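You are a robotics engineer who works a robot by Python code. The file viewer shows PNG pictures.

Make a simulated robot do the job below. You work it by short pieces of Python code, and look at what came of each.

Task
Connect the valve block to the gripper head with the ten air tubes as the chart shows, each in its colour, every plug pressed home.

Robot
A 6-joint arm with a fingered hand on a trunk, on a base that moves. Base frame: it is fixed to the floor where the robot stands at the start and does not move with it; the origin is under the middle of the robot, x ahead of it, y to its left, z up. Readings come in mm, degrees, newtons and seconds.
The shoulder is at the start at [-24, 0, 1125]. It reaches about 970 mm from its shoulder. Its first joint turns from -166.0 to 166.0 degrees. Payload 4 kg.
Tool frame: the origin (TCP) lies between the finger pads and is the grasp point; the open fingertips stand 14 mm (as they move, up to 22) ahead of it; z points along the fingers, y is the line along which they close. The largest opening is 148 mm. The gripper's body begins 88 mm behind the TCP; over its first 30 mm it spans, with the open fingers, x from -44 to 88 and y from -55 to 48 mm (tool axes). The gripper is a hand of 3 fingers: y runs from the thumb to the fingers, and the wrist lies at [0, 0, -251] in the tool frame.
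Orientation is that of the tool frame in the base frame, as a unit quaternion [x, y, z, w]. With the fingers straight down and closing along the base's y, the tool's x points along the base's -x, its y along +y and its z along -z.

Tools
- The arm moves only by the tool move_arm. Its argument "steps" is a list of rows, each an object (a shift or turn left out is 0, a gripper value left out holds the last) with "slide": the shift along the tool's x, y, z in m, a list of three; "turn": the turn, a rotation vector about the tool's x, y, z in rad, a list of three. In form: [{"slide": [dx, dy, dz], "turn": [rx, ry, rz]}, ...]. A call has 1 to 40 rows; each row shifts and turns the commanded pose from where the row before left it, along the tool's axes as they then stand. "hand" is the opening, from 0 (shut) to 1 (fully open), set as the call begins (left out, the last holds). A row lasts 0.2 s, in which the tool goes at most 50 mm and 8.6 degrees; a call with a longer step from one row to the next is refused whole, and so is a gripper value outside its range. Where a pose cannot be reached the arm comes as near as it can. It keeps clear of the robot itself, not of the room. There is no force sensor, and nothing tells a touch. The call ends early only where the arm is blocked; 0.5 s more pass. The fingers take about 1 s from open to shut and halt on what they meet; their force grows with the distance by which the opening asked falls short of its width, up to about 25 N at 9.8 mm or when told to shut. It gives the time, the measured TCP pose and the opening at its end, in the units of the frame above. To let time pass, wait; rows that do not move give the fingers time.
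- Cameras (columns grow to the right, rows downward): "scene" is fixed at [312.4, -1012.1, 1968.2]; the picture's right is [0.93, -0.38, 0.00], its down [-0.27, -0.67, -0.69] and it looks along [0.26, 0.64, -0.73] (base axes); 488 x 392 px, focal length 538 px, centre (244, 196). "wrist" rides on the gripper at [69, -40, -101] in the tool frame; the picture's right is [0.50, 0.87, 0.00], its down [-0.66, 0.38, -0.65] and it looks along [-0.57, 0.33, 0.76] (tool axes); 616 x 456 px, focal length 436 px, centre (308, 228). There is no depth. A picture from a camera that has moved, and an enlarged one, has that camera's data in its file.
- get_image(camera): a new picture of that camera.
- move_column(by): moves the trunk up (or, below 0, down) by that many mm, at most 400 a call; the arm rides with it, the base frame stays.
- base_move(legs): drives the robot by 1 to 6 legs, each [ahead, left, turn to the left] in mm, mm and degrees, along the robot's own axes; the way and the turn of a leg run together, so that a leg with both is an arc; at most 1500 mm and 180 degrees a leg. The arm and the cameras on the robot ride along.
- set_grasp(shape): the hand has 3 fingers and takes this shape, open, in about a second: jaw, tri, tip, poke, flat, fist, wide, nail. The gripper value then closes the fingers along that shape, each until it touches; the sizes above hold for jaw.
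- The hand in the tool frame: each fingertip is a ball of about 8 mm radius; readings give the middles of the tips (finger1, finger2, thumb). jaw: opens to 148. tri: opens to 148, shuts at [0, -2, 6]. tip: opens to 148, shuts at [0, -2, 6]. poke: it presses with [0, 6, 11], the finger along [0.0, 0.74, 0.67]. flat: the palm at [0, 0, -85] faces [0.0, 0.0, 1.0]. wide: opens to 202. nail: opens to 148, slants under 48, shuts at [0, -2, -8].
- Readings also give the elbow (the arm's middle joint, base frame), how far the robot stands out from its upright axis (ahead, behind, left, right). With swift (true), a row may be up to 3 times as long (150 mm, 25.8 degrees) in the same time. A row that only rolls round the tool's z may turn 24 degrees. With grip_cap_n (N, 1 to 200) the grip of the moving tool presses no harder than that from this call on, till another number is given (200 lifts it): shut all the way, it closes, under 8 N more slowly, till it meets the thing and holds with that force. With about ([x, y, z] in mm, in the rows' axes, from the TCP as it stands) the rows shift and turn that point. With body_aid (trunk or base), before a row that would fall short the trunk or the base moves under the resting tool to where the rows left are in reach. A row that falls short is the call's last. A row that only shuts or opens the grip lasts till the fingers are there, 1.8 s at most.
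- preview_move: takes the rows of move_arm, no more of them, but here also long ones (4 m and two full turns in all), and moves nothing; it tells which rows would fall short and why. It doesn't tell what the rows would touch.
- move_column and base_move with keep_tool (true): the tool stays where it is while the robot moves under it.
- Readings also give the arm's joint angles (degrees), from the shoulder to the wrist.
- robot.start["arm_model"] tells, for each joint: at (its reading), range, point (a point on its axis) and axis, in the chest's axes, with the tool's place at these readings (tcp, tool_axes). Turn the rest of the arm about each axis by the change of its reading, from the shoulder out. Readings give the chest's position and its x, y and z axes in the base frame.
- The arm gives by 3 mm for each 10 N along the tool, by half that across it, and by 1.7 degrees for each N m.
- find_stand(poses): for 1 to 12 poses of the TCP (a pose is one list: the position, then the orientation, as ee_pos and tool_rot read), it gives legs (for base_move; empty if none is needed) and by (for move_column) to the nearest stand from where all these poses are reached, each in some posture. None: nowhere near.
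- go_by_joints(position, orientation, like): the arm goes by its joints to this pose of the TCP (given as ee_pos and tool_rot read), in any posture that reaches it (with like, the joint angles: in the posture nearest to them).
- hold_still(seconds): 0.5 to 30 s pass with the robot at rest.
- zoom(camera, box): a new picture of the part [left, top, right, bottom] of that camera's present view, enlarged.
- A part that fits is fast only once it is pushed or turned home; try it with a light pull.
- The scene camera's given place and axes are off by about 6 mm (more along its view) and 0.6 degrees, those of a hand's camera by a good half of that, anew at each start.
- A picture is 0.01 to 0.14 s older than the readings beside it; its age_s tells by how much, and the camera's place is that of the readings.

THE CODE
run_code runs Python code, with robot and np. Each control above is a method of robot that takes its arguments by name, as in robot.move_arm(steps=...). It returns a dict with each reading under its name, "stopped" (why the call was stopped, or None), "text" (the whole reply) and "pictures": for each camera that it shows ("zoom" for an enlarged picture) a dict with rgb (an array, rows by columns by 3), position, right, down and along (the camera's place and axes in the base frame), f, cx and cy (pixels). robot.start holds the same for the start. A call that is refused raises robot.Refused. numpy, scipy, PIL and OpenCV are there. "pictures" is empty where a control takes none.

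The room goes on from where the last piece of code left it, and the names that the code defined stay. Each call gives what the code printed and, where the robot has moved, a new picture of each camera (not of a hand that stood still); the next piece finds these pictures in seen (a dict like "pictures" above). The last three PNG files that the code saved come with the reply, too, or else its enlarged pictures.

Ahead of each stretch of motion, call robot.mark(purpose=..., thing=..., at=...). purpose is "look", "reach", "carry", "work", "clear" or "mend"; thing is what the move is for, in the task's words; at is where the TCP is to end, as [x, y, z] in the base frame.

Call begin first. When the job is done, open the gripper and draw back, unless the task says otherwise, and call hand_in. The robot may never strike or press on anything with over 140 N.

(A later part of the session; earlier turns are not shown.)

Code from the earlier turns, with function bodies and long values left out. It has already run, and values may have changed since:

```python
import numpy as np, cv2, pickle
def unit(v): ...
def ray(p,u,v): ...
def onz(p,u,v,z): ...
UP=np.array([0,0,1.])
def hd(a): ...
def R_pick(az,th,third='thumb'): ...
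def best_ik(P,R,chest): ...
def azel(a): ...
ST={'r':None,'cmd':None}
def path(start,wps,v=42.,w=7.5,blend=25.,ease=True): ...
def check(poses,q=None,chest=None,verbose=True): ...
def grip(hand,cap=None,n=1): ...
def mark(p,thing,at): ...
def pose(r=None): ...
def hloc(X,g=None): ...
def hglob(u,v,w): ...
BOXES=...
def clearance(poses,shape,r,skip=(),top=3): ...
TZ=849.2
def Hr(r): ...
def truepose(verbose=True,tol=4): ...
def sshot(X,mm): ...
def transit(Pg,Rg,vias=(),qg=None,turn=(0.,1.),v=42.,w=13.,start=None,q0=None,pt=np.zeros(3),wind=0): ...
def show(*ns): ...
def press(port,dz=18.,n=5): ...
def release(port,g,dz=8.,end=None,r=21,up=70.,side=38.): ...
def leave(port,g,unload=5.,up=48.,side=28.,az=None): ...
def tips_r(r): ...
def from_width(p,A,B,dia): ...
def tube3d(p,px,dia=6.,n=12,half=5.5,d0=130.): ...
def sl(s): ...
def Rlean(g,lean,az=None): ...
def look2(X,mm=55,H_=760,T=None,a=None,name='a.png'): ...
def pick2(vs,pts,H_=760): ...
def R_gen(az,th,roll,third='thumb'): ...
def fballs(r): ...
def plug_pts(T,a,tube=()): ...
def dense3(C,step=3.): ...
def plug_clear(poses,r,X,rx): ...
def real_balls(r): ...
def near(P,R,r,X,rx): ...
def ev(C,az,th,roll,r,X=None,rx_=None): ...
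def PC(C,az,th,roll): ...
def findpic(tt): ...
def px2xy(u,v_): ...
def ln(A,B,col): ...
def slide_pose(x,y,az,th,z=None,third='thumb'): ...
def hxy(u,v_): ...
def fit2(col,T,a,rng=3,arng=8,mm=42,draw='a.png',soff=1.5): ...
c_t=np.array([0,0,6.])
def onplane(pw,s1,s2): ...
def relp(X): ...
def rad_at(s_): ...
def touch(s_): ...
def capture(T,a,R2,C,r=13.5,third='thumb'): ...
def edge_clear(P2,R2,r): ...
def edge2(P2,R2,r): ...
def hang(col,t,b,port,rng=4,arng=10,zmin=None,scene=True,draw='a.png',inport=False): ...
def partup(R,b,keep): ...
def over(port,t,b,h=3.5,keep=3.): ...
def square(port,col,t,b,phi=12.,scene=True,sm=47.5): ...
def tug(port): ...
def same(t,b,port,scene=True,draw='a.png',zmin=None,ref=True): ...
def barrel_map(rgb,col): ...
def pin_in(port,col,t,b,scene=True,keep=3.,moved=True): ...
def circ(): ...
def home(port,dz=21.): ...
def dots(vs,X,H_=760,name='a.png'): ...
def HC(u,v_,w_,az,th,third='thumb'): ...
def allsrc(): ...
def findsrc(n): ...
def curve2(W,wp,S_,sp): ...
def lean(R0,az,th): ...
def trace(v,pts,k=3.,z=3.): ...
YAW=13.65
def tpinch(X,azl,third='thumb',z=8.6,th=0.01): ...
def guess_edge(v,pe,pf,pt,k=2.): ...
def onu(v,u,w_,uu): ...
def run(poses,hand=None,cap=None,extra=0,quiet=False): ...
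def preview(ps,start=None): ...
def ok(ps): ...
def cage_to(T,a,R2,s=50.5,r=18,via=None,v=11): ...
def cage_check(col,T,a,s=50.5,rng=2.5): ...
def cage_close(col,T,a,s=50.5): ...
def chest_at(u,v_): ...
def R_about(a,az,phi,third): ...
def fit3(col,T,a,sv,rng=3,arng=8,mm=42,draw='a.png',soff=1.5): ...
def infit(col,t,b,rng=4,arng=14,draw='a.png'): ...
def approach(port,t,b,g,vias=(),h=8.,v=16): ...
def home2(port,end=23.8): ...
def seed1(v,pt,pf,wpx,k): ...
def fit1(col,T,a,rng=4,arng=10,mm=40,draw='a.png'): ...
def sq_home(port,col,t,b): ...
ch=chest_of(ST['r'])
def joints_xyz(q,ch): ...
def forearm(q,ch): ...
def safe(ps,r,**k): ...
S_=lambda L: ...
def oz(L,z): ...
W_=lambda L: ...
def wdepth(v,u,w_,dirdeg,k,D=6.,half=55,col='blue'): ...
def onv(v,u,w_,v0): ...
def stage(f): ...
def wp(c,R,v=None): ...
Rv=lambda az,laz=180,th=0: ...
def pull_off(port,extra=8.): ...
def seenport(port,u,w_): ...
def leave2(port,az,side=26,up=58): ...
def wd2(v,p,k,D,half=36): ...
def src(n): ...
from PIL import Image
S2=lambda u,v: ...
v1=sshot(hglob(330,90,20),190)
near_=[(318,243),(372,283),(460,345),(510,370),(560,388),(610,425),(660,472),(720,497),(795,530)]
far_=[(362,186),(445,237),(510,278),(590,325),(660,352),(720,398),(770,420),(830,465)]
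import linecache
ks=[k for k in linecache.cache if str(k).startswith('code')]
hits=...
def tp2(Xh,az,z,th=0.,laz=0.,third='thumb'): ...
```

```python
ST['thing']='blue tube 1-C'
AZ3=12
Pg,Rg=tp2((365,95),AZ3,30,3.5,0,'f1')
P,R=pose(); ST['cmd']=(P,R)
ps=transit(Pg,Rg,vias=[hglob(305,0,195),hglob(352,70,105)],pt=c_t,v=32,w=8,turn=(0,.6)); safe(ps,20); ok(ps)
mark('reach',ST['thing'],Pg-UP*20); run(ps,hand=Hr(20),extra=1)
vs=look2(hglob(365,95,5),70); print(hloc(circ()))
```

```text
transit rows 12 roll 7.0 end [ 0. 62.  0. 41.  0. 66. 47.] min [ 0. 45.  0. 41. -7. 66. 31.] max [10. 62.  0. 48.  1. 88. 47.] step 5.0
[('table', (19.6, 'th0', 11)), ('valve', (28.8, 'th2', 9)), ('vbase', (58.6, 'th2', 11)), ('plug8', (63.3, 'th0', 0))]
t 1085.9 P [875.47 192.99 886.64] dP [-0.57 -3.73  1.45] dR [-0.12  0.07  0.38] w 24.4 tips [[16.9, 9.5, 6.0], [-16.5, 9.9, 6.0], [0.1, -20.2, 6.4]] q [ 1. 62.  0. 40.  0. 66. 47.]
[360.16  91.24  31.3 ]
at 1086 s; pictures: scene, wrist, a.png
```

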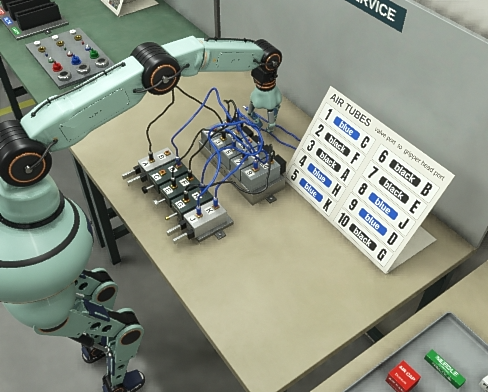

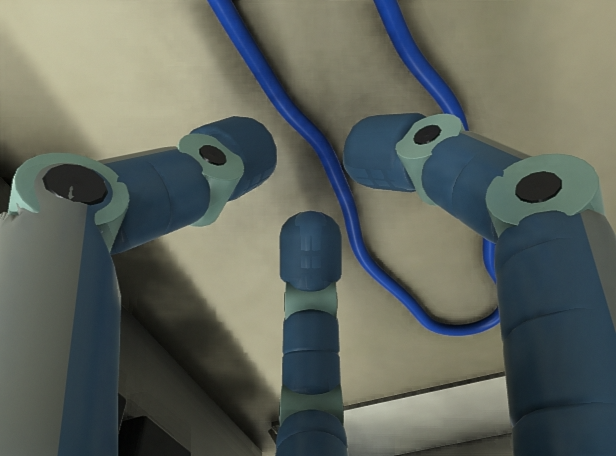

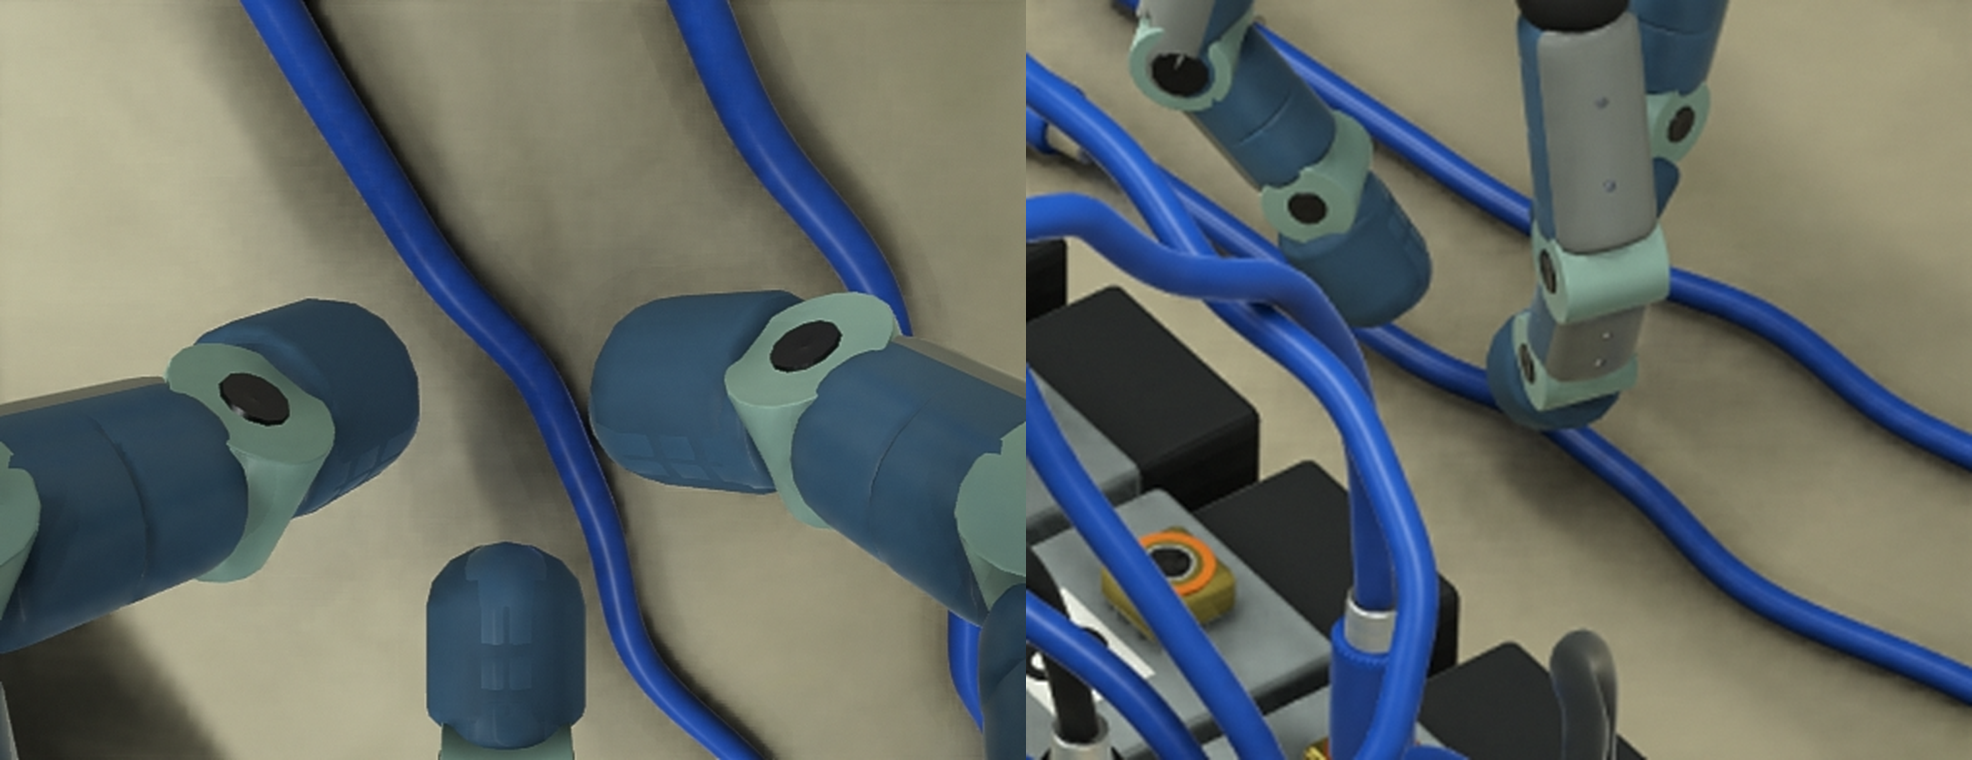

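```python
k0=vs[0]['rgb'].shape[0]/760; k1=vs[1]['rgb'].shape[0]/760
for (u,w_) in [(273,0),(350,130),(415,238),(470,303),(525,362),(570,445),(605,540),(625,645),(690,718)]:
    print((u,w_),hloc(onz(vs[0],u*k0,w_*k0,TZ+3)).round(1))
for (u,w_) in [(1380,340),(1440,372),(1480,385),(1580,445),(1650,505),(1730,580),(1850,635)]:
    print((u,w_),hloc(onz(vs[1],(u-1026)*k1,w_*k1,TZ+3)).round(1))
wv=ST['cam']
print([hloc(onz(wv,u,w_,TZ+3)).round().tolist() for u,w_ in [(385,280),(420,318),(455,330),(495,317),(490,260)]])
```

```text
(273, 0) [351.7 141.2   3. ]
(350, 130) [354.3 125.5   3. ]
(415, 238) [356.9 110.6   3. ]
(470, 303) [360.7  99.8   3. ]
(525, 362) [365.  89.   3.]
(570, 445) [367.3  73.8   3. ]
(605, 540) [367.8  54.9   3. ]
(625, 645) [365.4  31.8   3. ]
(690, 718) [372.2   9.8   3. ]
(1380, 340) [356.2 117.1   3. ]
(1440, 372) [359.5 104.4   3. ]
(1480, 385) [363.   97.8   3. ]
(1580, 445) [367.4  75.5   3. ]
(1650, 505) [367.5  56.4   3. ]
(1730, 580) [366.8  33.6   3. ]
(1850, 635) [374.5  11.2   3. ]
[[373.0, 9.0, 3.0], [385.0, -26.0, 3.0], [401.0, -44.0, 3.0], [422.0, -40.0, 3.0], [422.0, 4.0, 3.0]]
at 1086 s; pictures: none, as the robot has not moved
```

```python
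Pg,Rg=tp2((364,91),AZ3,9.3,3.5,0,'f1'); P,R=pose(); ST['cmd']=(P,R)
ps=[(P+(Pg-P)*np.array([min(1,f*1.8)]*2+[f]),Rg) for f in (.35,.75,1)]; safe(ps,20)
run(ps,extra=0); print(hloc(circ())); grip(0,5)
vs=look2(circ(),60); print(hloc(circ()))
```

```text
[('table', (-1.1, 'th0', 2)), ('valve', (30.4, 'th2', 0)), ('vbase', (51.3, 'th2', 2)), ('plug2', (71.3, 'palm', 2))]
t 1086.9 P [874.91 193.1  864.36] dP [-1.1   0.5  -0.13] dR [-0.06 -0.03 -0.18] w 24.8 tips [[16.9, 9.5, 6.0], [-16.5, 9.9, 6.0], [-0.1, -20.5, 4.9]] q [ 0. 64.  0. 40.  0. 65. 47.]
[359.5   91.58   9.51]
t 1088.0 P [876.48 191.96 865.69] dP [ 0.47 -0.64  1.2 ] dR [-0.08 -0.21 -0.14] w 2.4 tips [[9.0, 6.1, 7.4], [-7.2, 4.2, 6.5], [0.1, -12.0, 7.3]] q [ 0. 64.  0. 40.  0. 65. 47.]
[362.    91.05   9.19]
at 1089 s; pictures: scene, wrist, a.png
```

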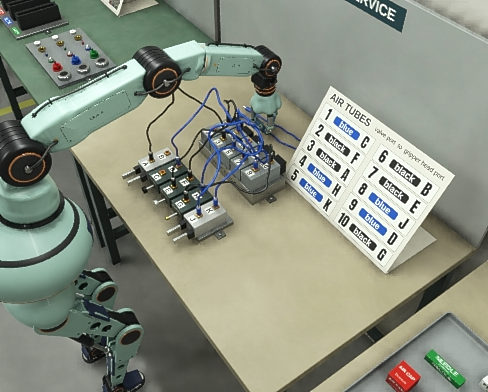

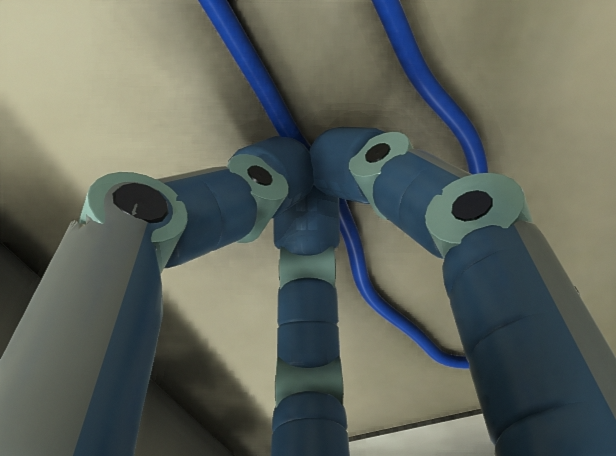

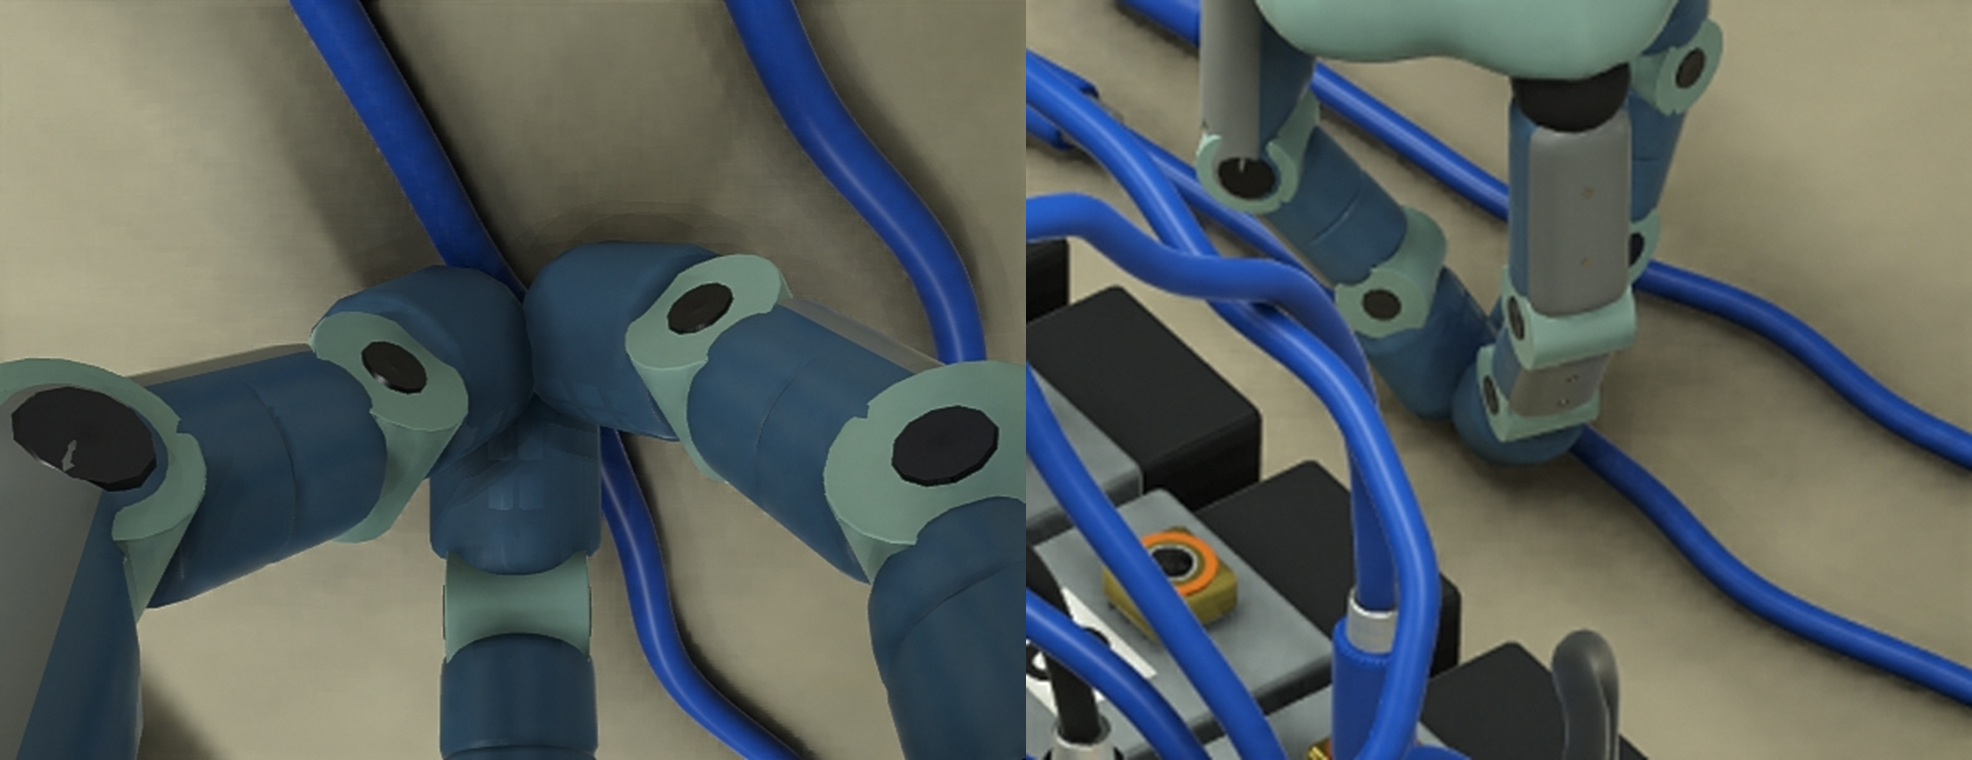

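```python
Pc,Rc=ST['cmd']; print(hloc(Pc+Rc@c_t))
Rf=lambda az,th=0,laz=0:lean(R_pick(az+YAW,0.01,'f1'),laz+YAW,th)
ps=path((Pc,Rc),[wp((348,185,9.7),Rf(14,3,5)),wp((318,275,9.8),Rf(28,2,12)),wp((268,325,9.8),Rf(52,0.5,15))],v=17,w=4)
safe(ps,9); ok(ps); mark('carry',ST['thing'],hglob(-160,368,10))
run(ps,extra=0); print(hloc(circ()))
v1=sshot(hglob(280,320,0),260); Image.fromarray(v1['rgb']).resize((976,784)).save('a.png')
```

```text
[360.82  90.32   9.3 ]
[('table', (-0.6, 'th0', 0)), ('valve', (31.1, 'palm', 2)), ('vbase', (53.7, 'th2', 2)), ('plug2', (68.1, 'palm', 1))]
t 1093.1 P [734.13 400.79 866.68] dP [3.4  1.99 1.68] dR [ 0.06 -0.69 -0.43] w 0.0 tips [[7.4, 5.1, 8.6], [-5.9, 2.7, 6.8], [-0.5, -5.1, 6.1]] q [-20.  55.   0.  60.  -4.  57.  30.]
[273.41 326.71  10.35]
at 1093 s; pictures: scene, wrist, a.png
```

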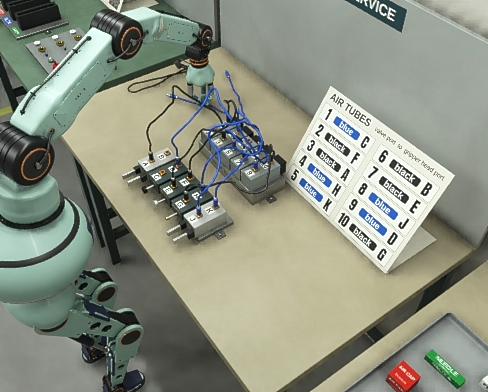

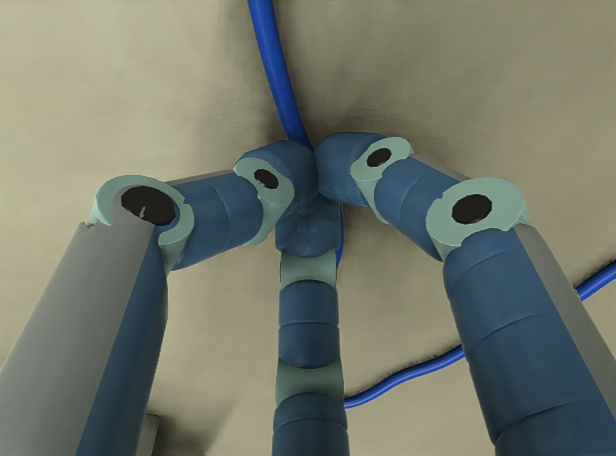

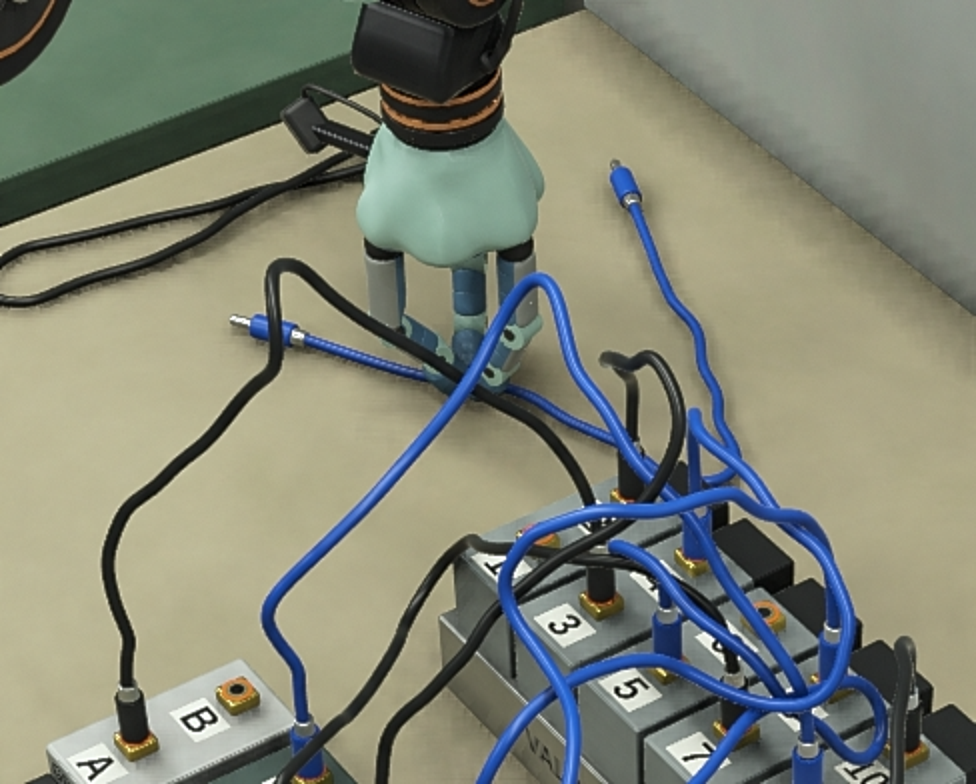

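```python
Xf=onz(v1,303/2,338/2,TZ+5); print('ferrule',hloc(Xf).round(),'s',45+np.linalg.norm((Xf-circ())[:2]),'az',azel(Xf-circ())[0]-YAW, 'far',hloc(onz(v1,633/2,203/2,TZ+5)).round())
Pc,Rc=ST['cmd']
ps=path((Pc,Rc),[wp((190,328,9.6),Rf(78)),wp((60,335,9.6),Rf(92)),wp((-50,355,9.6),Rf(98))],v=19,w=5)
safe(ps,9); ok(ps)
run(ps,extra=0); print(hloc(circ()))
v1=sshot(hglob(60,400,0),300); Image.fromarray(v1['rgb']).resize((976,784)).save('a.png')
```

```text
ferrule [221. 410.   5.] s 143.44482660387303 az 121.85 far [434. 412.   5.]
[('table', (0.1, 'th0', 19)), ('tabL', (121.8, 'th2', 12)), ('vtab', (131.1, 'f22', 3)), ('vbase', (134.5, 'f22', 0))]
t 1097.5 P [418.98 357.56 866.58] dP [4.3  4.65 1.78] dR [ 0.38 -0.48 -0.5 ] w 0.0 tips [[7.4, 5.1, 8.6], [-5.9, 2.7, 6.8], [0.0, -4.8, 5.6]] q [-40.  27.   0. 125. -13.  22.  14.]
[-43.85 360.22  10.39]
at 1098 s; pictures: scene, wrist, a.png
```

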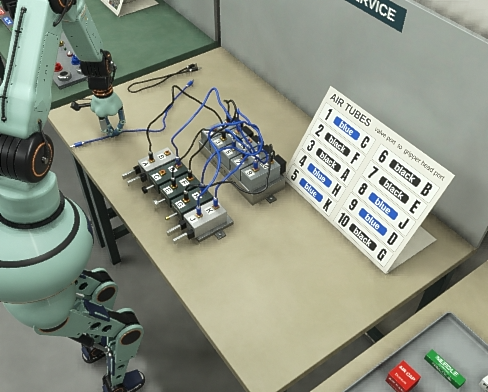

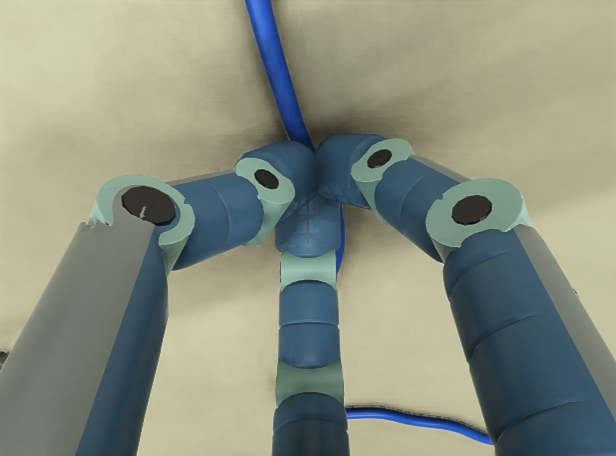

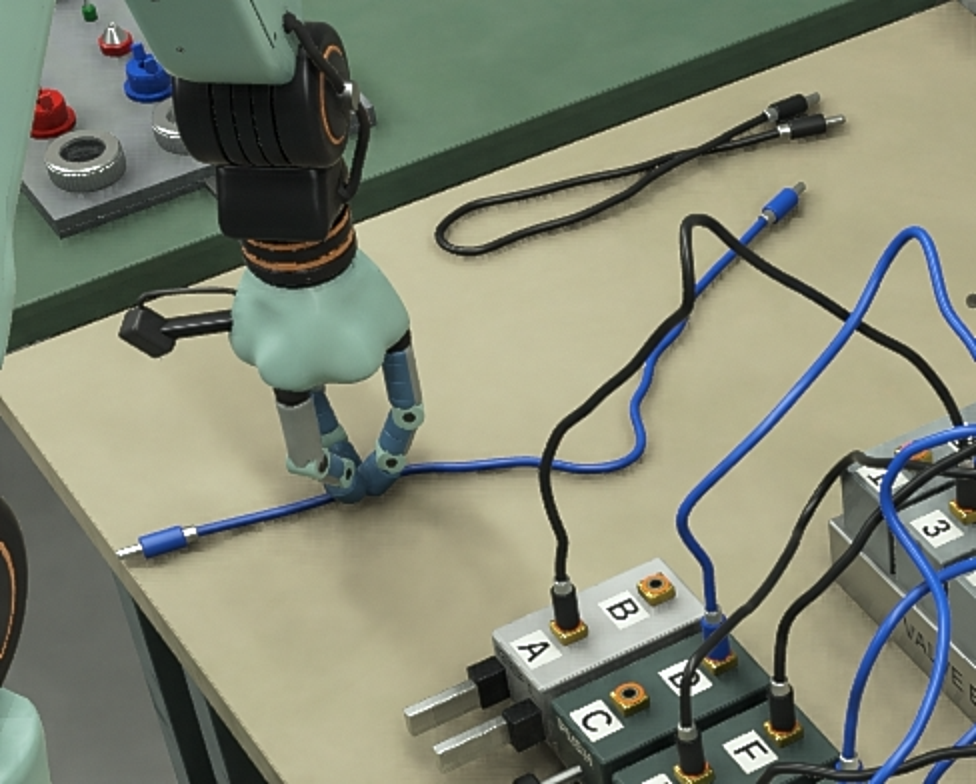

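```python
Xf=onz(v1,195/2,532/2,TZ+6); Xt=onz(v1,117/2,553/2,TZ+6); print('ferrule',hloc(Xf).round(),hloc(Xt).round(),'s',45+np.linalg.norm((Xf-circ())[:2]),'az',azel(Xt-Xf)[0]-YAW)
for u_ in (-140,-150,-160):
    for th in (0,6):
        Pg,Rg=wp((u_,362,9.6),Rf(106,th,180)); q,e=best_ik(Pg,Rg,ch); print(u_,th,q.round(),round(e,1))
```

```text
ferrule [-137.  376.    6.] [-180.  385.    6.] s 139.0915696018679 az -191.35
-140 0 [-51.  23.   0. 137. -21.  16.  24.] 0.0
-140 6 [-47.  24.   0. 134.  -3.  21.   4.] 0.0
-150 0 [-52.  23.   0. 138. -23.  15.  27.] 0.0
-150 6 [-48.  24.   0. 135.  -3.  20.   5.] 0.0
-160 0 [-53.  23.   0. 139. -24.  15.  30.] 0.0
-160 6 [-50.  24.   0. 136.  -3.  19.   6.] 0.0
at 1098 s; pictures: none, as the robot has not moved
```

```python
Pc,Rc=ST['cmd']
ps=path((Pc,Rc),[wp((-105,364,9.6),Rf(106,2,180)),wp((-157,366,9.7),Rf(110,3,180))],v=17,w=4)
safe(ps,9); ok(ps)
run(ps,extra=1); print(hloc(circ()))
v1=sshot(hglob(-20,400,0),300); Image.fromarray(v1['rgb']).resize((976,784)).save('a.png')
v2=sshot(hglob(-210,375,-10),80); Image.fromarray(v2['rgb']).resize((976,784)).save('b.png')
```

```text
[('table', (-0.4, 'f20', 5)), ('tabL', (146.9, 'f22', 0)), ('plate', (158.1, 'th2', 0)), ('mod', (164.4, 'th2', 0))]
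t 1099.5 P [312.6  347.12 866.32] dP [4.19 8.7  1.42] dR [ 0.54 -0.43 -0.38] w 0.0 tips [[7.4, 5.1, 8.6], [-7.1, 1.9, 6.5], [0.0, -4.8, 5.6]] q [-52.  24.   0. 136. -13.  18.  13.]
[-149.81  375.11   10.19]
at 1100 s; pictures: scene, wrist, a.png, b.png
```

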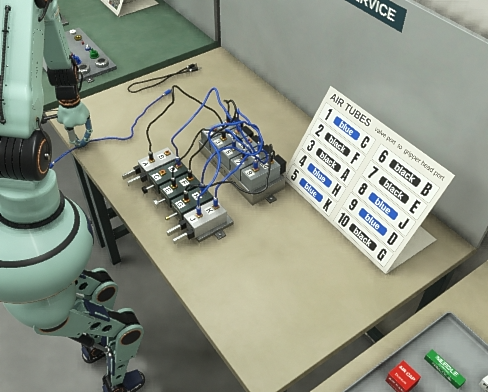

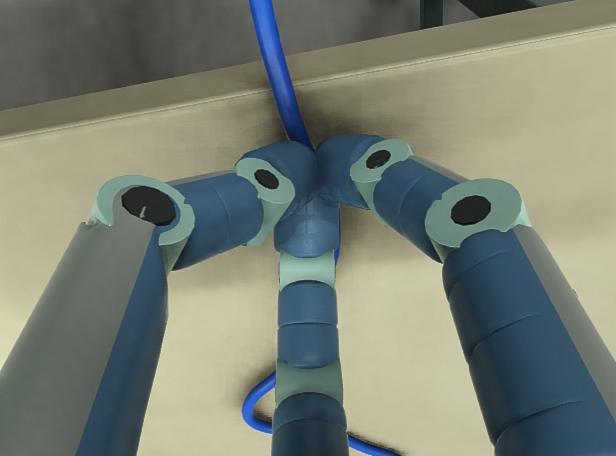

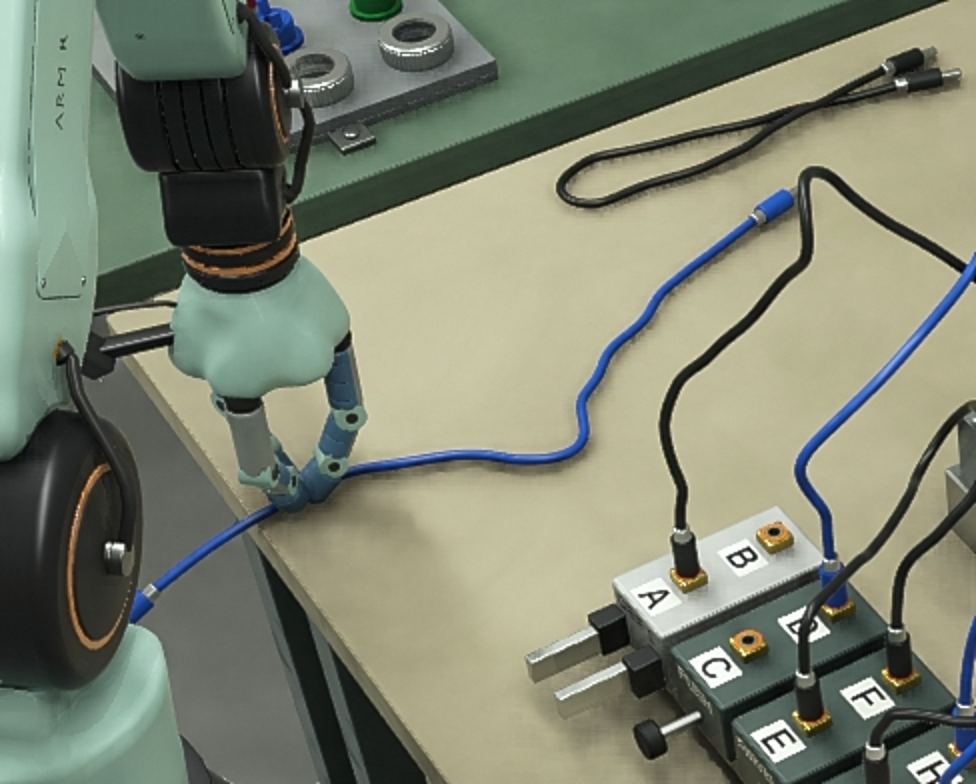

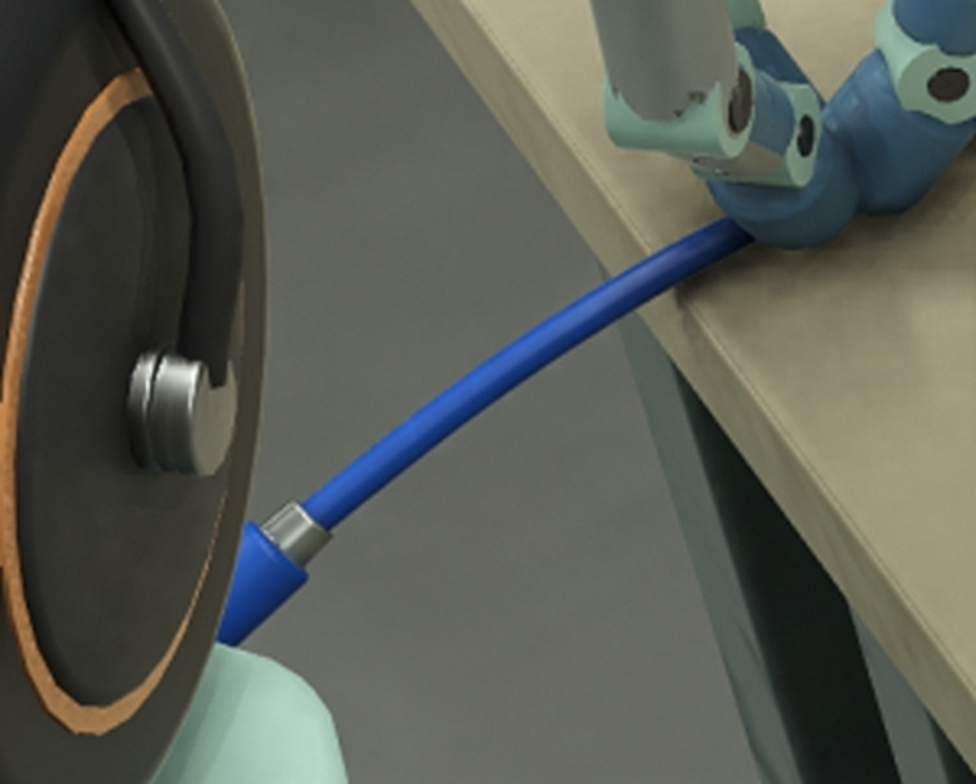

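```python
P,R=pose(); ST['cmd']=(P,R); c0=hloc(P+R@c_t); print(c0)
ps=[(P+UP*.5,R),(P+UP*1.5,R),(P+UP*3,R)]+path((P+UP*3,R),[wp((c0[0]-2,c0[1]+2,32),lean(R,180+YAW,5)),wp((-178,378,48),Rv(205,180,17))],v=20,w=9)
safe(ps,20); ok(ps); mark('clear',ST['thing'],ps[-1][0])
run(ps,hand=Hr(20),cap=200,extra=1)
vs=look2(hglob(-245,378,-25),75)
v1=sshot(hglob(-20,400,0),300); Image.fromarray(v1['rgb']).resize((976,784)).save('b.png')
```

```text
[-150.81  373.51   11.12]
[('table', (1.1, 'f20', 0)), ('bar', (188.7, 'th2', 0)), ('tabL', (189.1, 'f22', 0)), ('plate', (192.3, 'f22', 8))]
t 1102.6 P [284.96 342.5  900.08] dP [-1.61 -2.97 -2.86] dR [-0.51  0.42  0.29] w 24.6 tips [[17.0, 9.4, 6.2], [-18.1, 9.9, 6.7], [0.0, -20.4, 6.0]] q [-48.  22.   0. 130.  12.  35.  12.]
at 1103 s; pictures: scene, wrist, a.png, b.png
```

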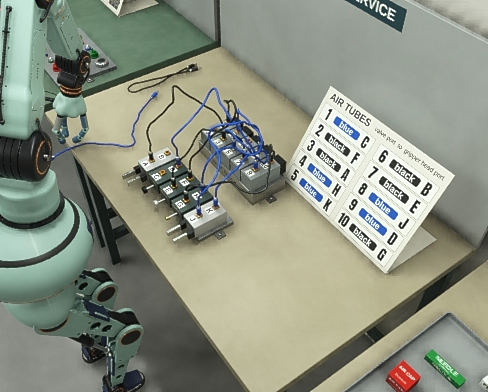

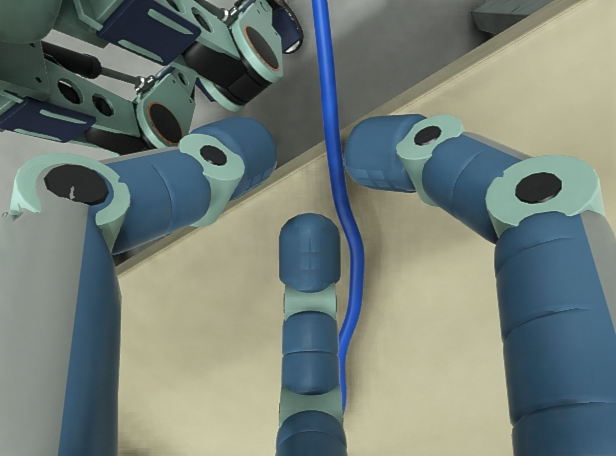

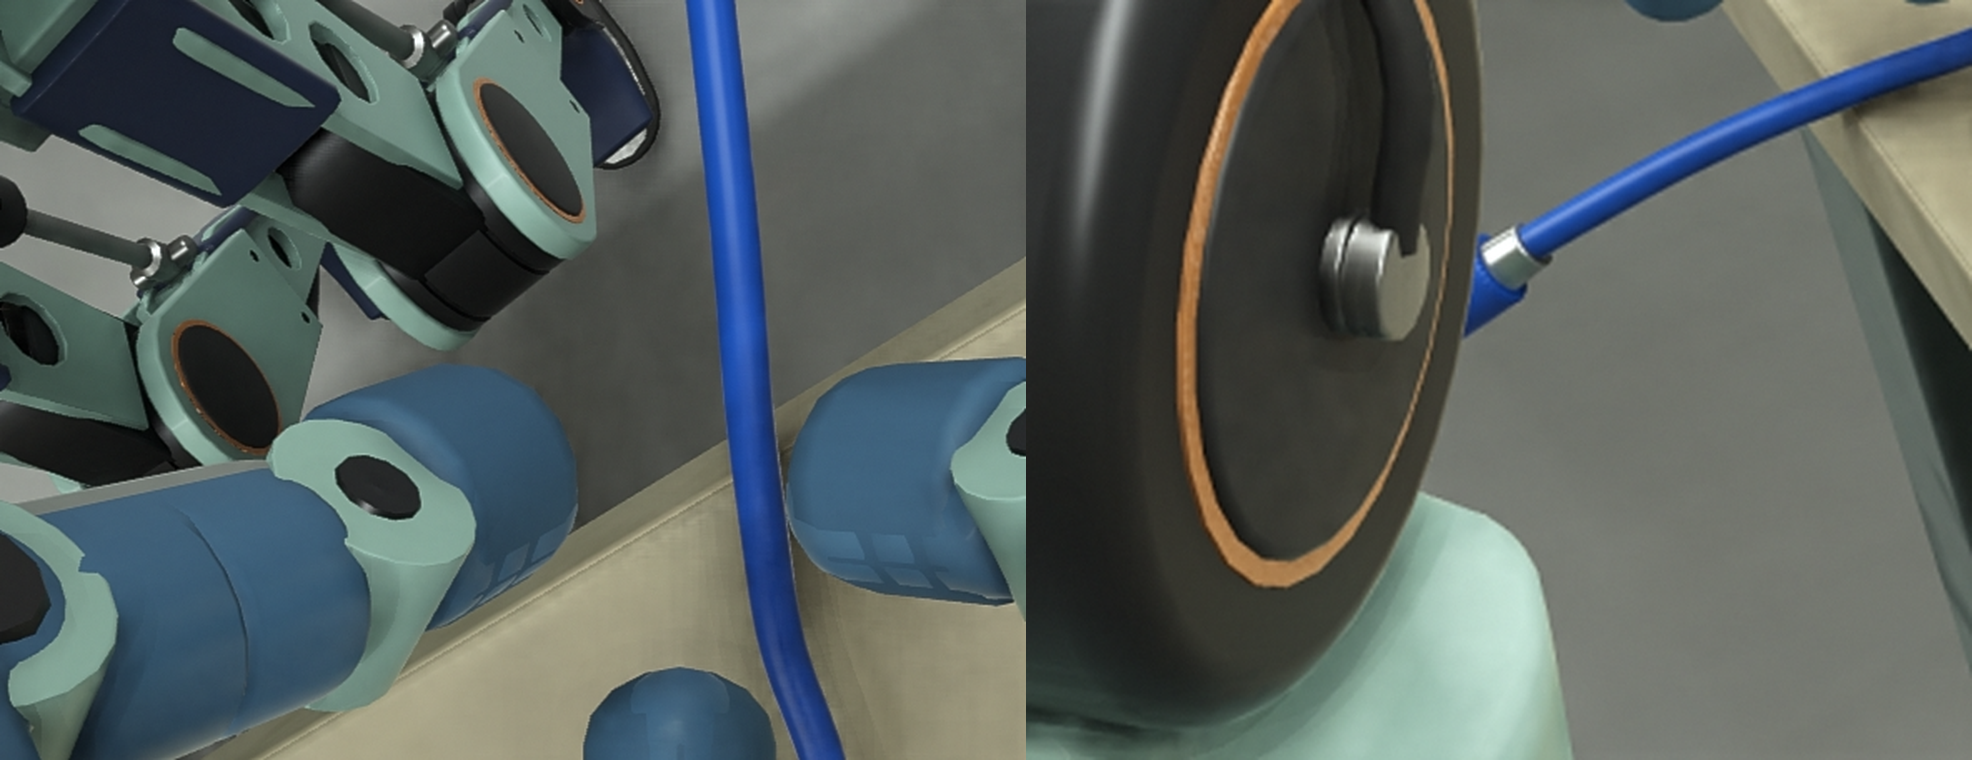

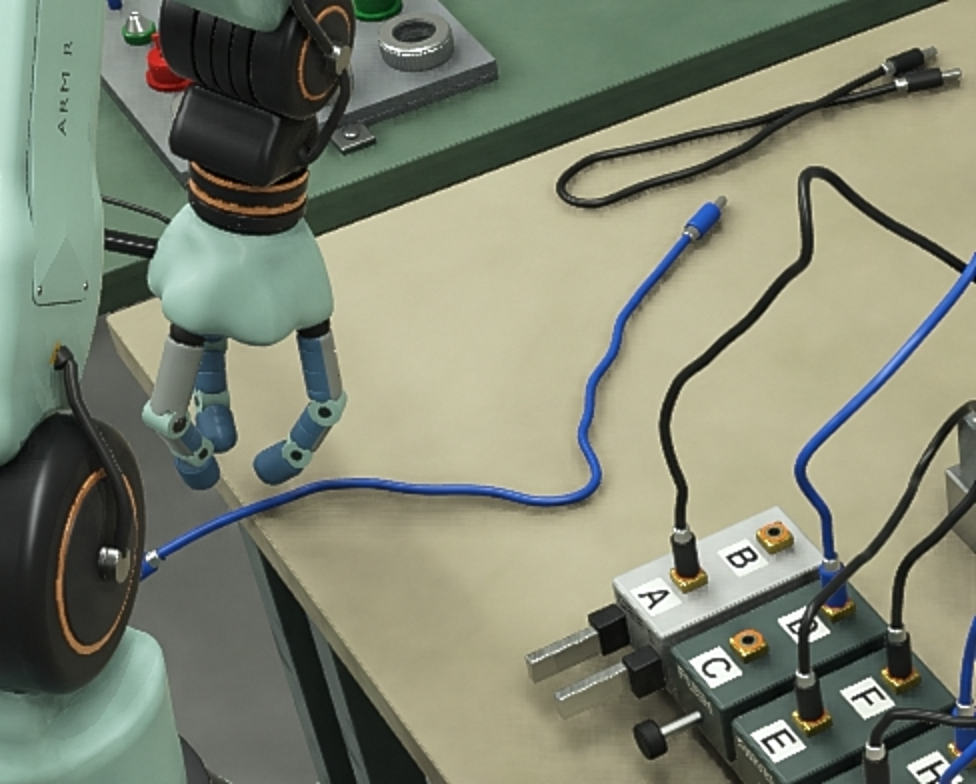

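```python
k0=vs[0]['rgb'].shape[0]/760; k1=vs[1]['rgb'].shape[0]/760
o=np.array(vs[0]['position']); n=np.cross(ray(vs[0],712*k0,0),ray(vs[0],740*k0,300*k0))
def onpl(v,u,w_,o,n):
    d=ray(v,u,w_); p=np.array(v['position']); return p+d*((o-p)@n)/(d@n)
pts=[onpl(vs[1],(u-1026)*k1,w_*k1,o,n) for u,w_ in [(1833,88),(1700,150),(1600,204),(1533,243),(1480,280)]]
print(np.round([hloc(p) for p in pts])); print(azel(pts[3]-pts[2]),azel(pts[4]-pts[3]))
F_=pts[3]; a=unit(pts[4]-pts[2]); T=F_+a*45; C=T-a*49.5; print(hloc(C),azel(a)[0]-YAW)
for phi in (30,34):
  for az in (150,155,160,165,170,175):
    R2=R_about(a,az+YAW,phi,'thumb'); q,e=best_ik(C-R2@c_t,R2,ch); print(phi,az,edge2(C-R2@c_t,R2,18),q.round(),round(e,1))
```

```text
[[-180.  378.    5.]
 [-201.  387.   -4.]
 [-218.  394.  -13.]
 [-229.  399.  -19.]
 [-238.  403.  -25.]]
(171.2, nan) (172.1, nan)
[-225.54  397.54  -16.67] 157.95
30 150 [-10.8  22.7] [-45.  37.   0. 127.  35.  37.  46.] 0.0
30 155 [-9.2 17.3] [-44.  35.   0. 131.  43.  33.  29.] 0.1
30 160 [-4.1 11.5] [-43.  34.   0. 134.  55.  30.   8.] 0.0
30 165 [1.6 6.2] [-41.  34.   0. 138.  68.  29. -16.] 0.0
30 170 [7.1 0.9] [-38.  34.   0. 140.  80.  30. -38.] 0.0
30 175 [11.6 -3.3] [-36.  36.   0. 142.  88.  33. -55.] 0.1
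34 150 [-10.6  25.2] [-48.  36.   0. 127.  31.  35.  52.] 0.0
34 155 [-6.8 20.4] [-47.  34.   0. 132.  40.  29.  34.] 0.1
34 160 [-1.6 14.6] [-45.  33.   0. 136.  56.  25.   9.] 0.0
34 165 [4.2 9.2] [-43.  32.   0. 140.  74.  25. -19.] 0.0
34 170 [9.4 4.5] [-40.  33.   0. 143.  89.  27. -44.] 0.0
34 175 [13.8  0.2] [-38.  34.   0. 145.  98.  31. -63.] 0.0
at 1103 s; pictures: none, as the robot has not moved
```

```python
P,R=pose(); ST['cmd']=(P,R)
for phi,az in ((32,166),(34,166),(36,166),(34,169)):
    R2=R_about(a,az+YAW,phi,'thumb')
    ps=path((P,R),[(C+UP*32-a*3-R2@c_t,R2),(C-R2@c_t,R2)],v=20,w=6)
    print(phi,az,edge2(C-R2@c_t,R2,18),check(ps,verbose=False)[1][-1].round(),preview(ps)[:200].replace('\n',' | '))
print([(j['range']) for j in robot.start['arm_model']['joints']] if 'joints' in robot.start['arm_model'] else robot.start['arm_model'])
```

```text
32 166 [4.  6.9] [-41.  33.   0. 139.  74.  27. -22.] every row is in reach | fingertips at the last pose, as now bent (base frame): [[242.0, 371.0, 831.0], [241.0, 337.0, 823.0], [215.0, 352.0, 841.0]]
34 166 [5.4 8.3] [-42.  32.   0. 140.  77.  25. -24.] every row is in reach | fingertips at the last pose, as now bent (base frame): [[242.0, 371.0, 832.0], [241.0, 337.0, 823.0], [214.0, 352.0, 840.0]]
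36 166 [6.7 9.7] [-44.  32.   0. 141.  81.  23. -27.] every row is in reach | fingertips at the last pose, as now bent (base frame): [[242.0, 371.0, 832.0], [242.0, 337.0, 823.0], [214.0, 352.0, 840.0]]
34 169 [8.5 5.5] [-41.  33.   0. 142.  86.  26. -40.] every row is in reach | fingertips at the last pose, as now bent (base frame): [[241.0, 371.0, 833.0], [242.0, 338.0, 822.0], [215.0, 350.0, 840.0]]
{'at': [28.82, -9.41, 0.0, 103.25, 3.72, 79.5, -119.29], 'range': [[-164.0, 164.0], [-84.0, 118.0], [0.0, 0.0], [2.0, 147.0], [-164.0, 164.0], [-115.0, 115.0], [-172.0, 172.0]], 'point': [[30.0, 0.0, -167.5], [30.0, 0.0, 0.0], [13.9, 8.9, 110.8], [9.2, 11.4, 375.6], [108.2, -43.0, 406.1], [313.6, -156.0, 390.4], [322.9, -156.0, 321.0]], 'axis': [[0.0, 0.0, -1.0], [0.482, 0.8762, 0.0], [0.0, 0.0, 0.0], [0.482, 0.8762, 0.0], [0.8742, -0.4809, -0.067], [0.4848, 0.8722, 0.0647], [0.1324, -0.0001, -0.9912]], 'slides': [False, False, False, False, False, False, False], 'tcp': [346.8, -156.0, 141.9], 'tool_axes': [[-0.9912, -0.0001, -0.1324], [-0.0001, 1.0, -0.0001], [0.1324, -0.0001, -0.9912]]}
at 1103 s; pictures: scene, wrist
```

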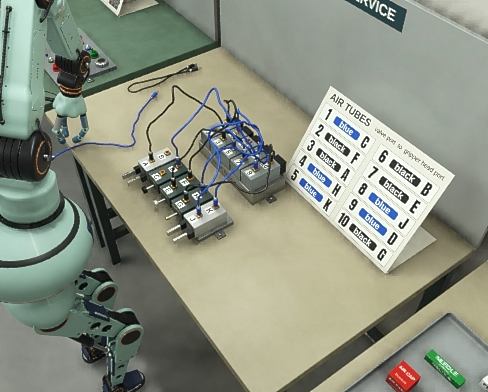

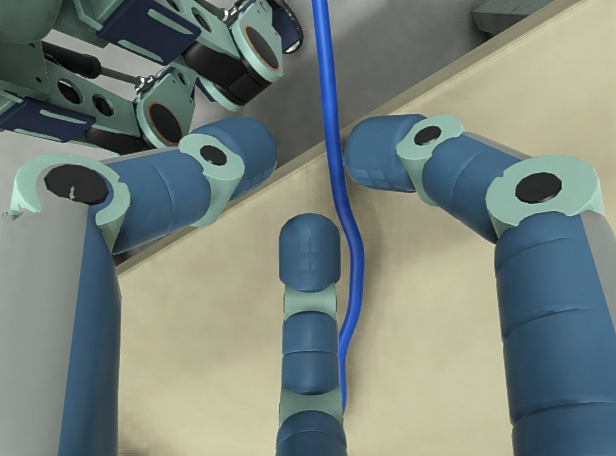

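```python
R2=R_about(a,166+YAW,33,'thumb')
ps=path((P,R),[(C+UP*32-a*3-R2@c_t,R2)],v=20,w=6)
safe(ps,18); ok(ps); mark('reach',ST['thing'],C-R2@c_t)
run(ps,hand=Hr(18),extra=1)
truepose(verbose=False); T,a=fit2('blue',T,a,rng=5,arng=10)
```

```text
[('table', (17.6, 'f20', 3)), ('plugA', (178.8, 'wrist', 7)), ('mod', (181.1, 'wrist', 7)), ('bar', (184.0, 'palm', 7))]
t 1105.0 P [238.03 350.22 869.98] dP [-1.34 -0.88 -1.18] dR [-0.19 -0.44 -0.32] w 19.0 tips [[14.5, 9.0, 6.3], [-15.3, 9.0, 6.0], [-0.2, -17.3, 5.9]] q [-42.  26.   0. 141.  66.  27. -12.]
refined [191.36 358.24 805.47] (172.2, -30.7) n 196 inl 148 med 0.047 off [0.43 2.02] sd [0.11 0.07 0.41]
tip H [-265.8  412.9  -43.7] (172.2, -30.7) s50 [-225.7  397.2  -18.2]
f1: s 73.3 lat -15.3 up 24.7 z 14.9 | f2: s 73.0 lat 13.4 up 16.7 z 7.9 | th: s 59.5 lat 4.7 up 42.4 z 23.1 r [17.1 17.8 17.3] tz [6.3 6.  5.9]
at 1105 s; pictures: scene, wrist, a.png
```

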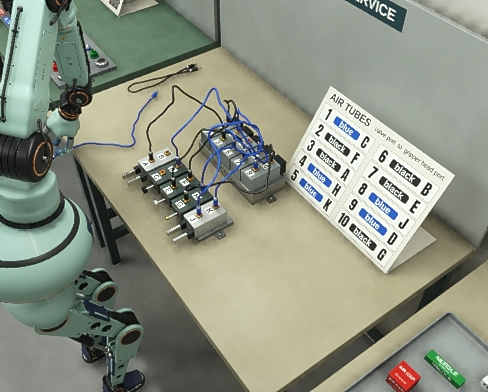

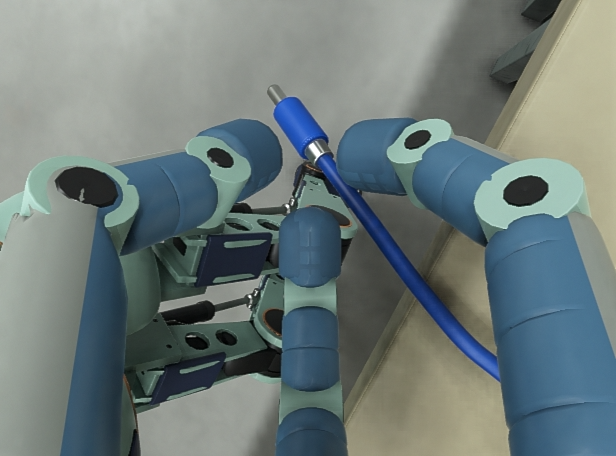

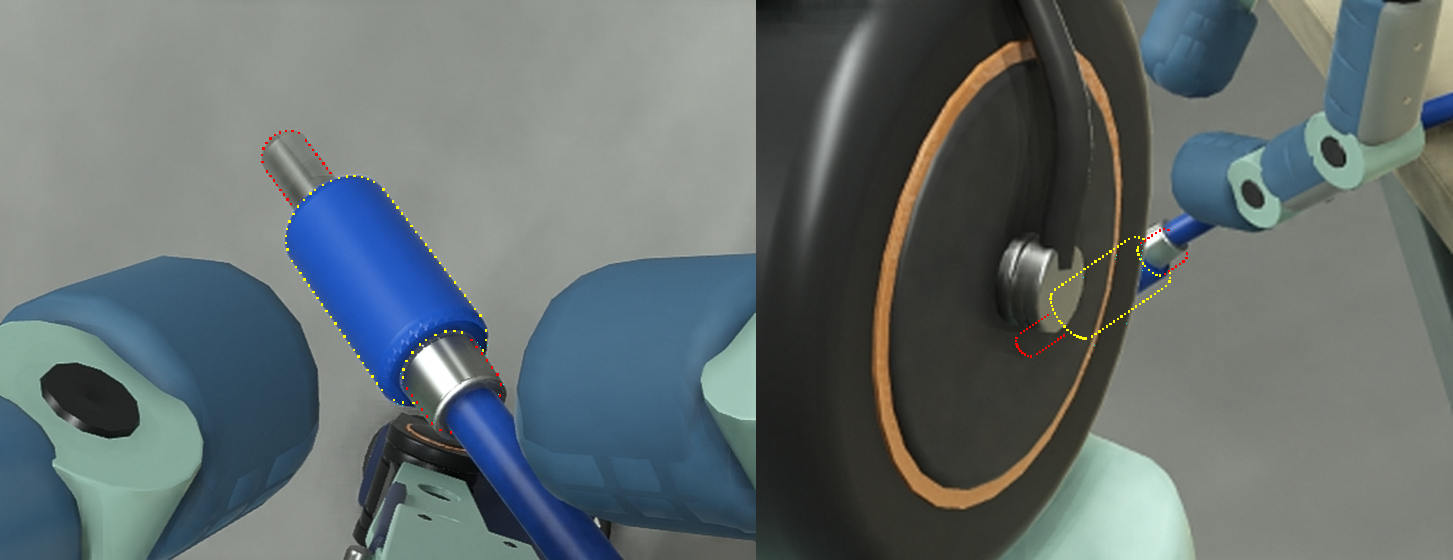

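```python
T=T+unit(np.array(ST['cam']['position'])-(T-a*45))*1.0; C=T-a*49.5
for az in (165,166,167,168):
    R2=R_about(a,az+YAW,33,'thumb'); print(az,edge2(C-R2@c_t,R2,18),best_ik(C-R2@c_t,R2,ch)[0].round())
R2=R_about(a,166.5+YAW,33,'thumb'); assert edge2(C-R2@c_t,R2,18).min()>2.5
cage_to(T,a,R2,s=49.5,r=18,via=[C+UP*14-a*2],v=9)
T,a=cage_check('blue',T,a,s=49.5)
```

```text
165 [ 3.5 10.1] [-44.  32.   0. 139.  70.  24. -13.]
166 [4.6 9.1] [-44.  32.   0. 140.  73.  24. -18.]
167 [5.7 8.2] [-43.  32.   0. 140.  76.  24. -23.]
168 [6.7 7.3] [-43.  32.   0. 141.  80.  24. -29.]
transit rows 6 roll -0.0 end [-43.  32.   0. 140.  75.  24. -21.] min [-43.  26.   0. 140.  66.  24. -21.] max [-42.  32.   0. 141.  75.  27. -12.] step 2.0
[(20.1, 'f20'), (15.2, 'f20'), (11.0, 'f20'), (8.1, 'f20'), (3.3, 'th0'), (0.8, 'th0')]
[('table', (3.9, 'f11', 5)), ('mod', (167.6, 'wrist', 5)), ('plugA', (172.2, 'wrist', 5)), ('carrier', (174.1, 'wrist', 5))]
t 1106.6 P [235.63 350.56 834.88] dP [-0.58 -0.91 -2.13] dR [0.25 0.32 0.14] w 19.0 tips [[14.5, 9.0, 6.3], [-15.3, 9.0, 6.0], [-0.2, -17.3, 5.9]] q [-43.  32.   0. 140.  74.  24. -21.]
refined [192.14 358.3  805.71] (172.1, -31.0) n 188 inl 127 med 0.062 off [-0.99 -1.91] sd [0.11 0.08 0.38]
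tip H [-265.   412.8  -43.5] (172.1, -31.0) s50 [-225.1  397.   -17.8]
f1: s 52.4 lat -15.2 up -4.4 z -20.3 | f2: s 52.6 lat 13.5 up -12.2 z -26.9 | th: s 38.6 lat 4.9 up 13.3 z -12.2 r [17.1 17.8 17.3] tz [6.3 6.  5.9]
centre off: along 1.7 tool xy [-1.4  0.6  0.4]
at 1107 s; pictures: scene, wrist, a.png
```

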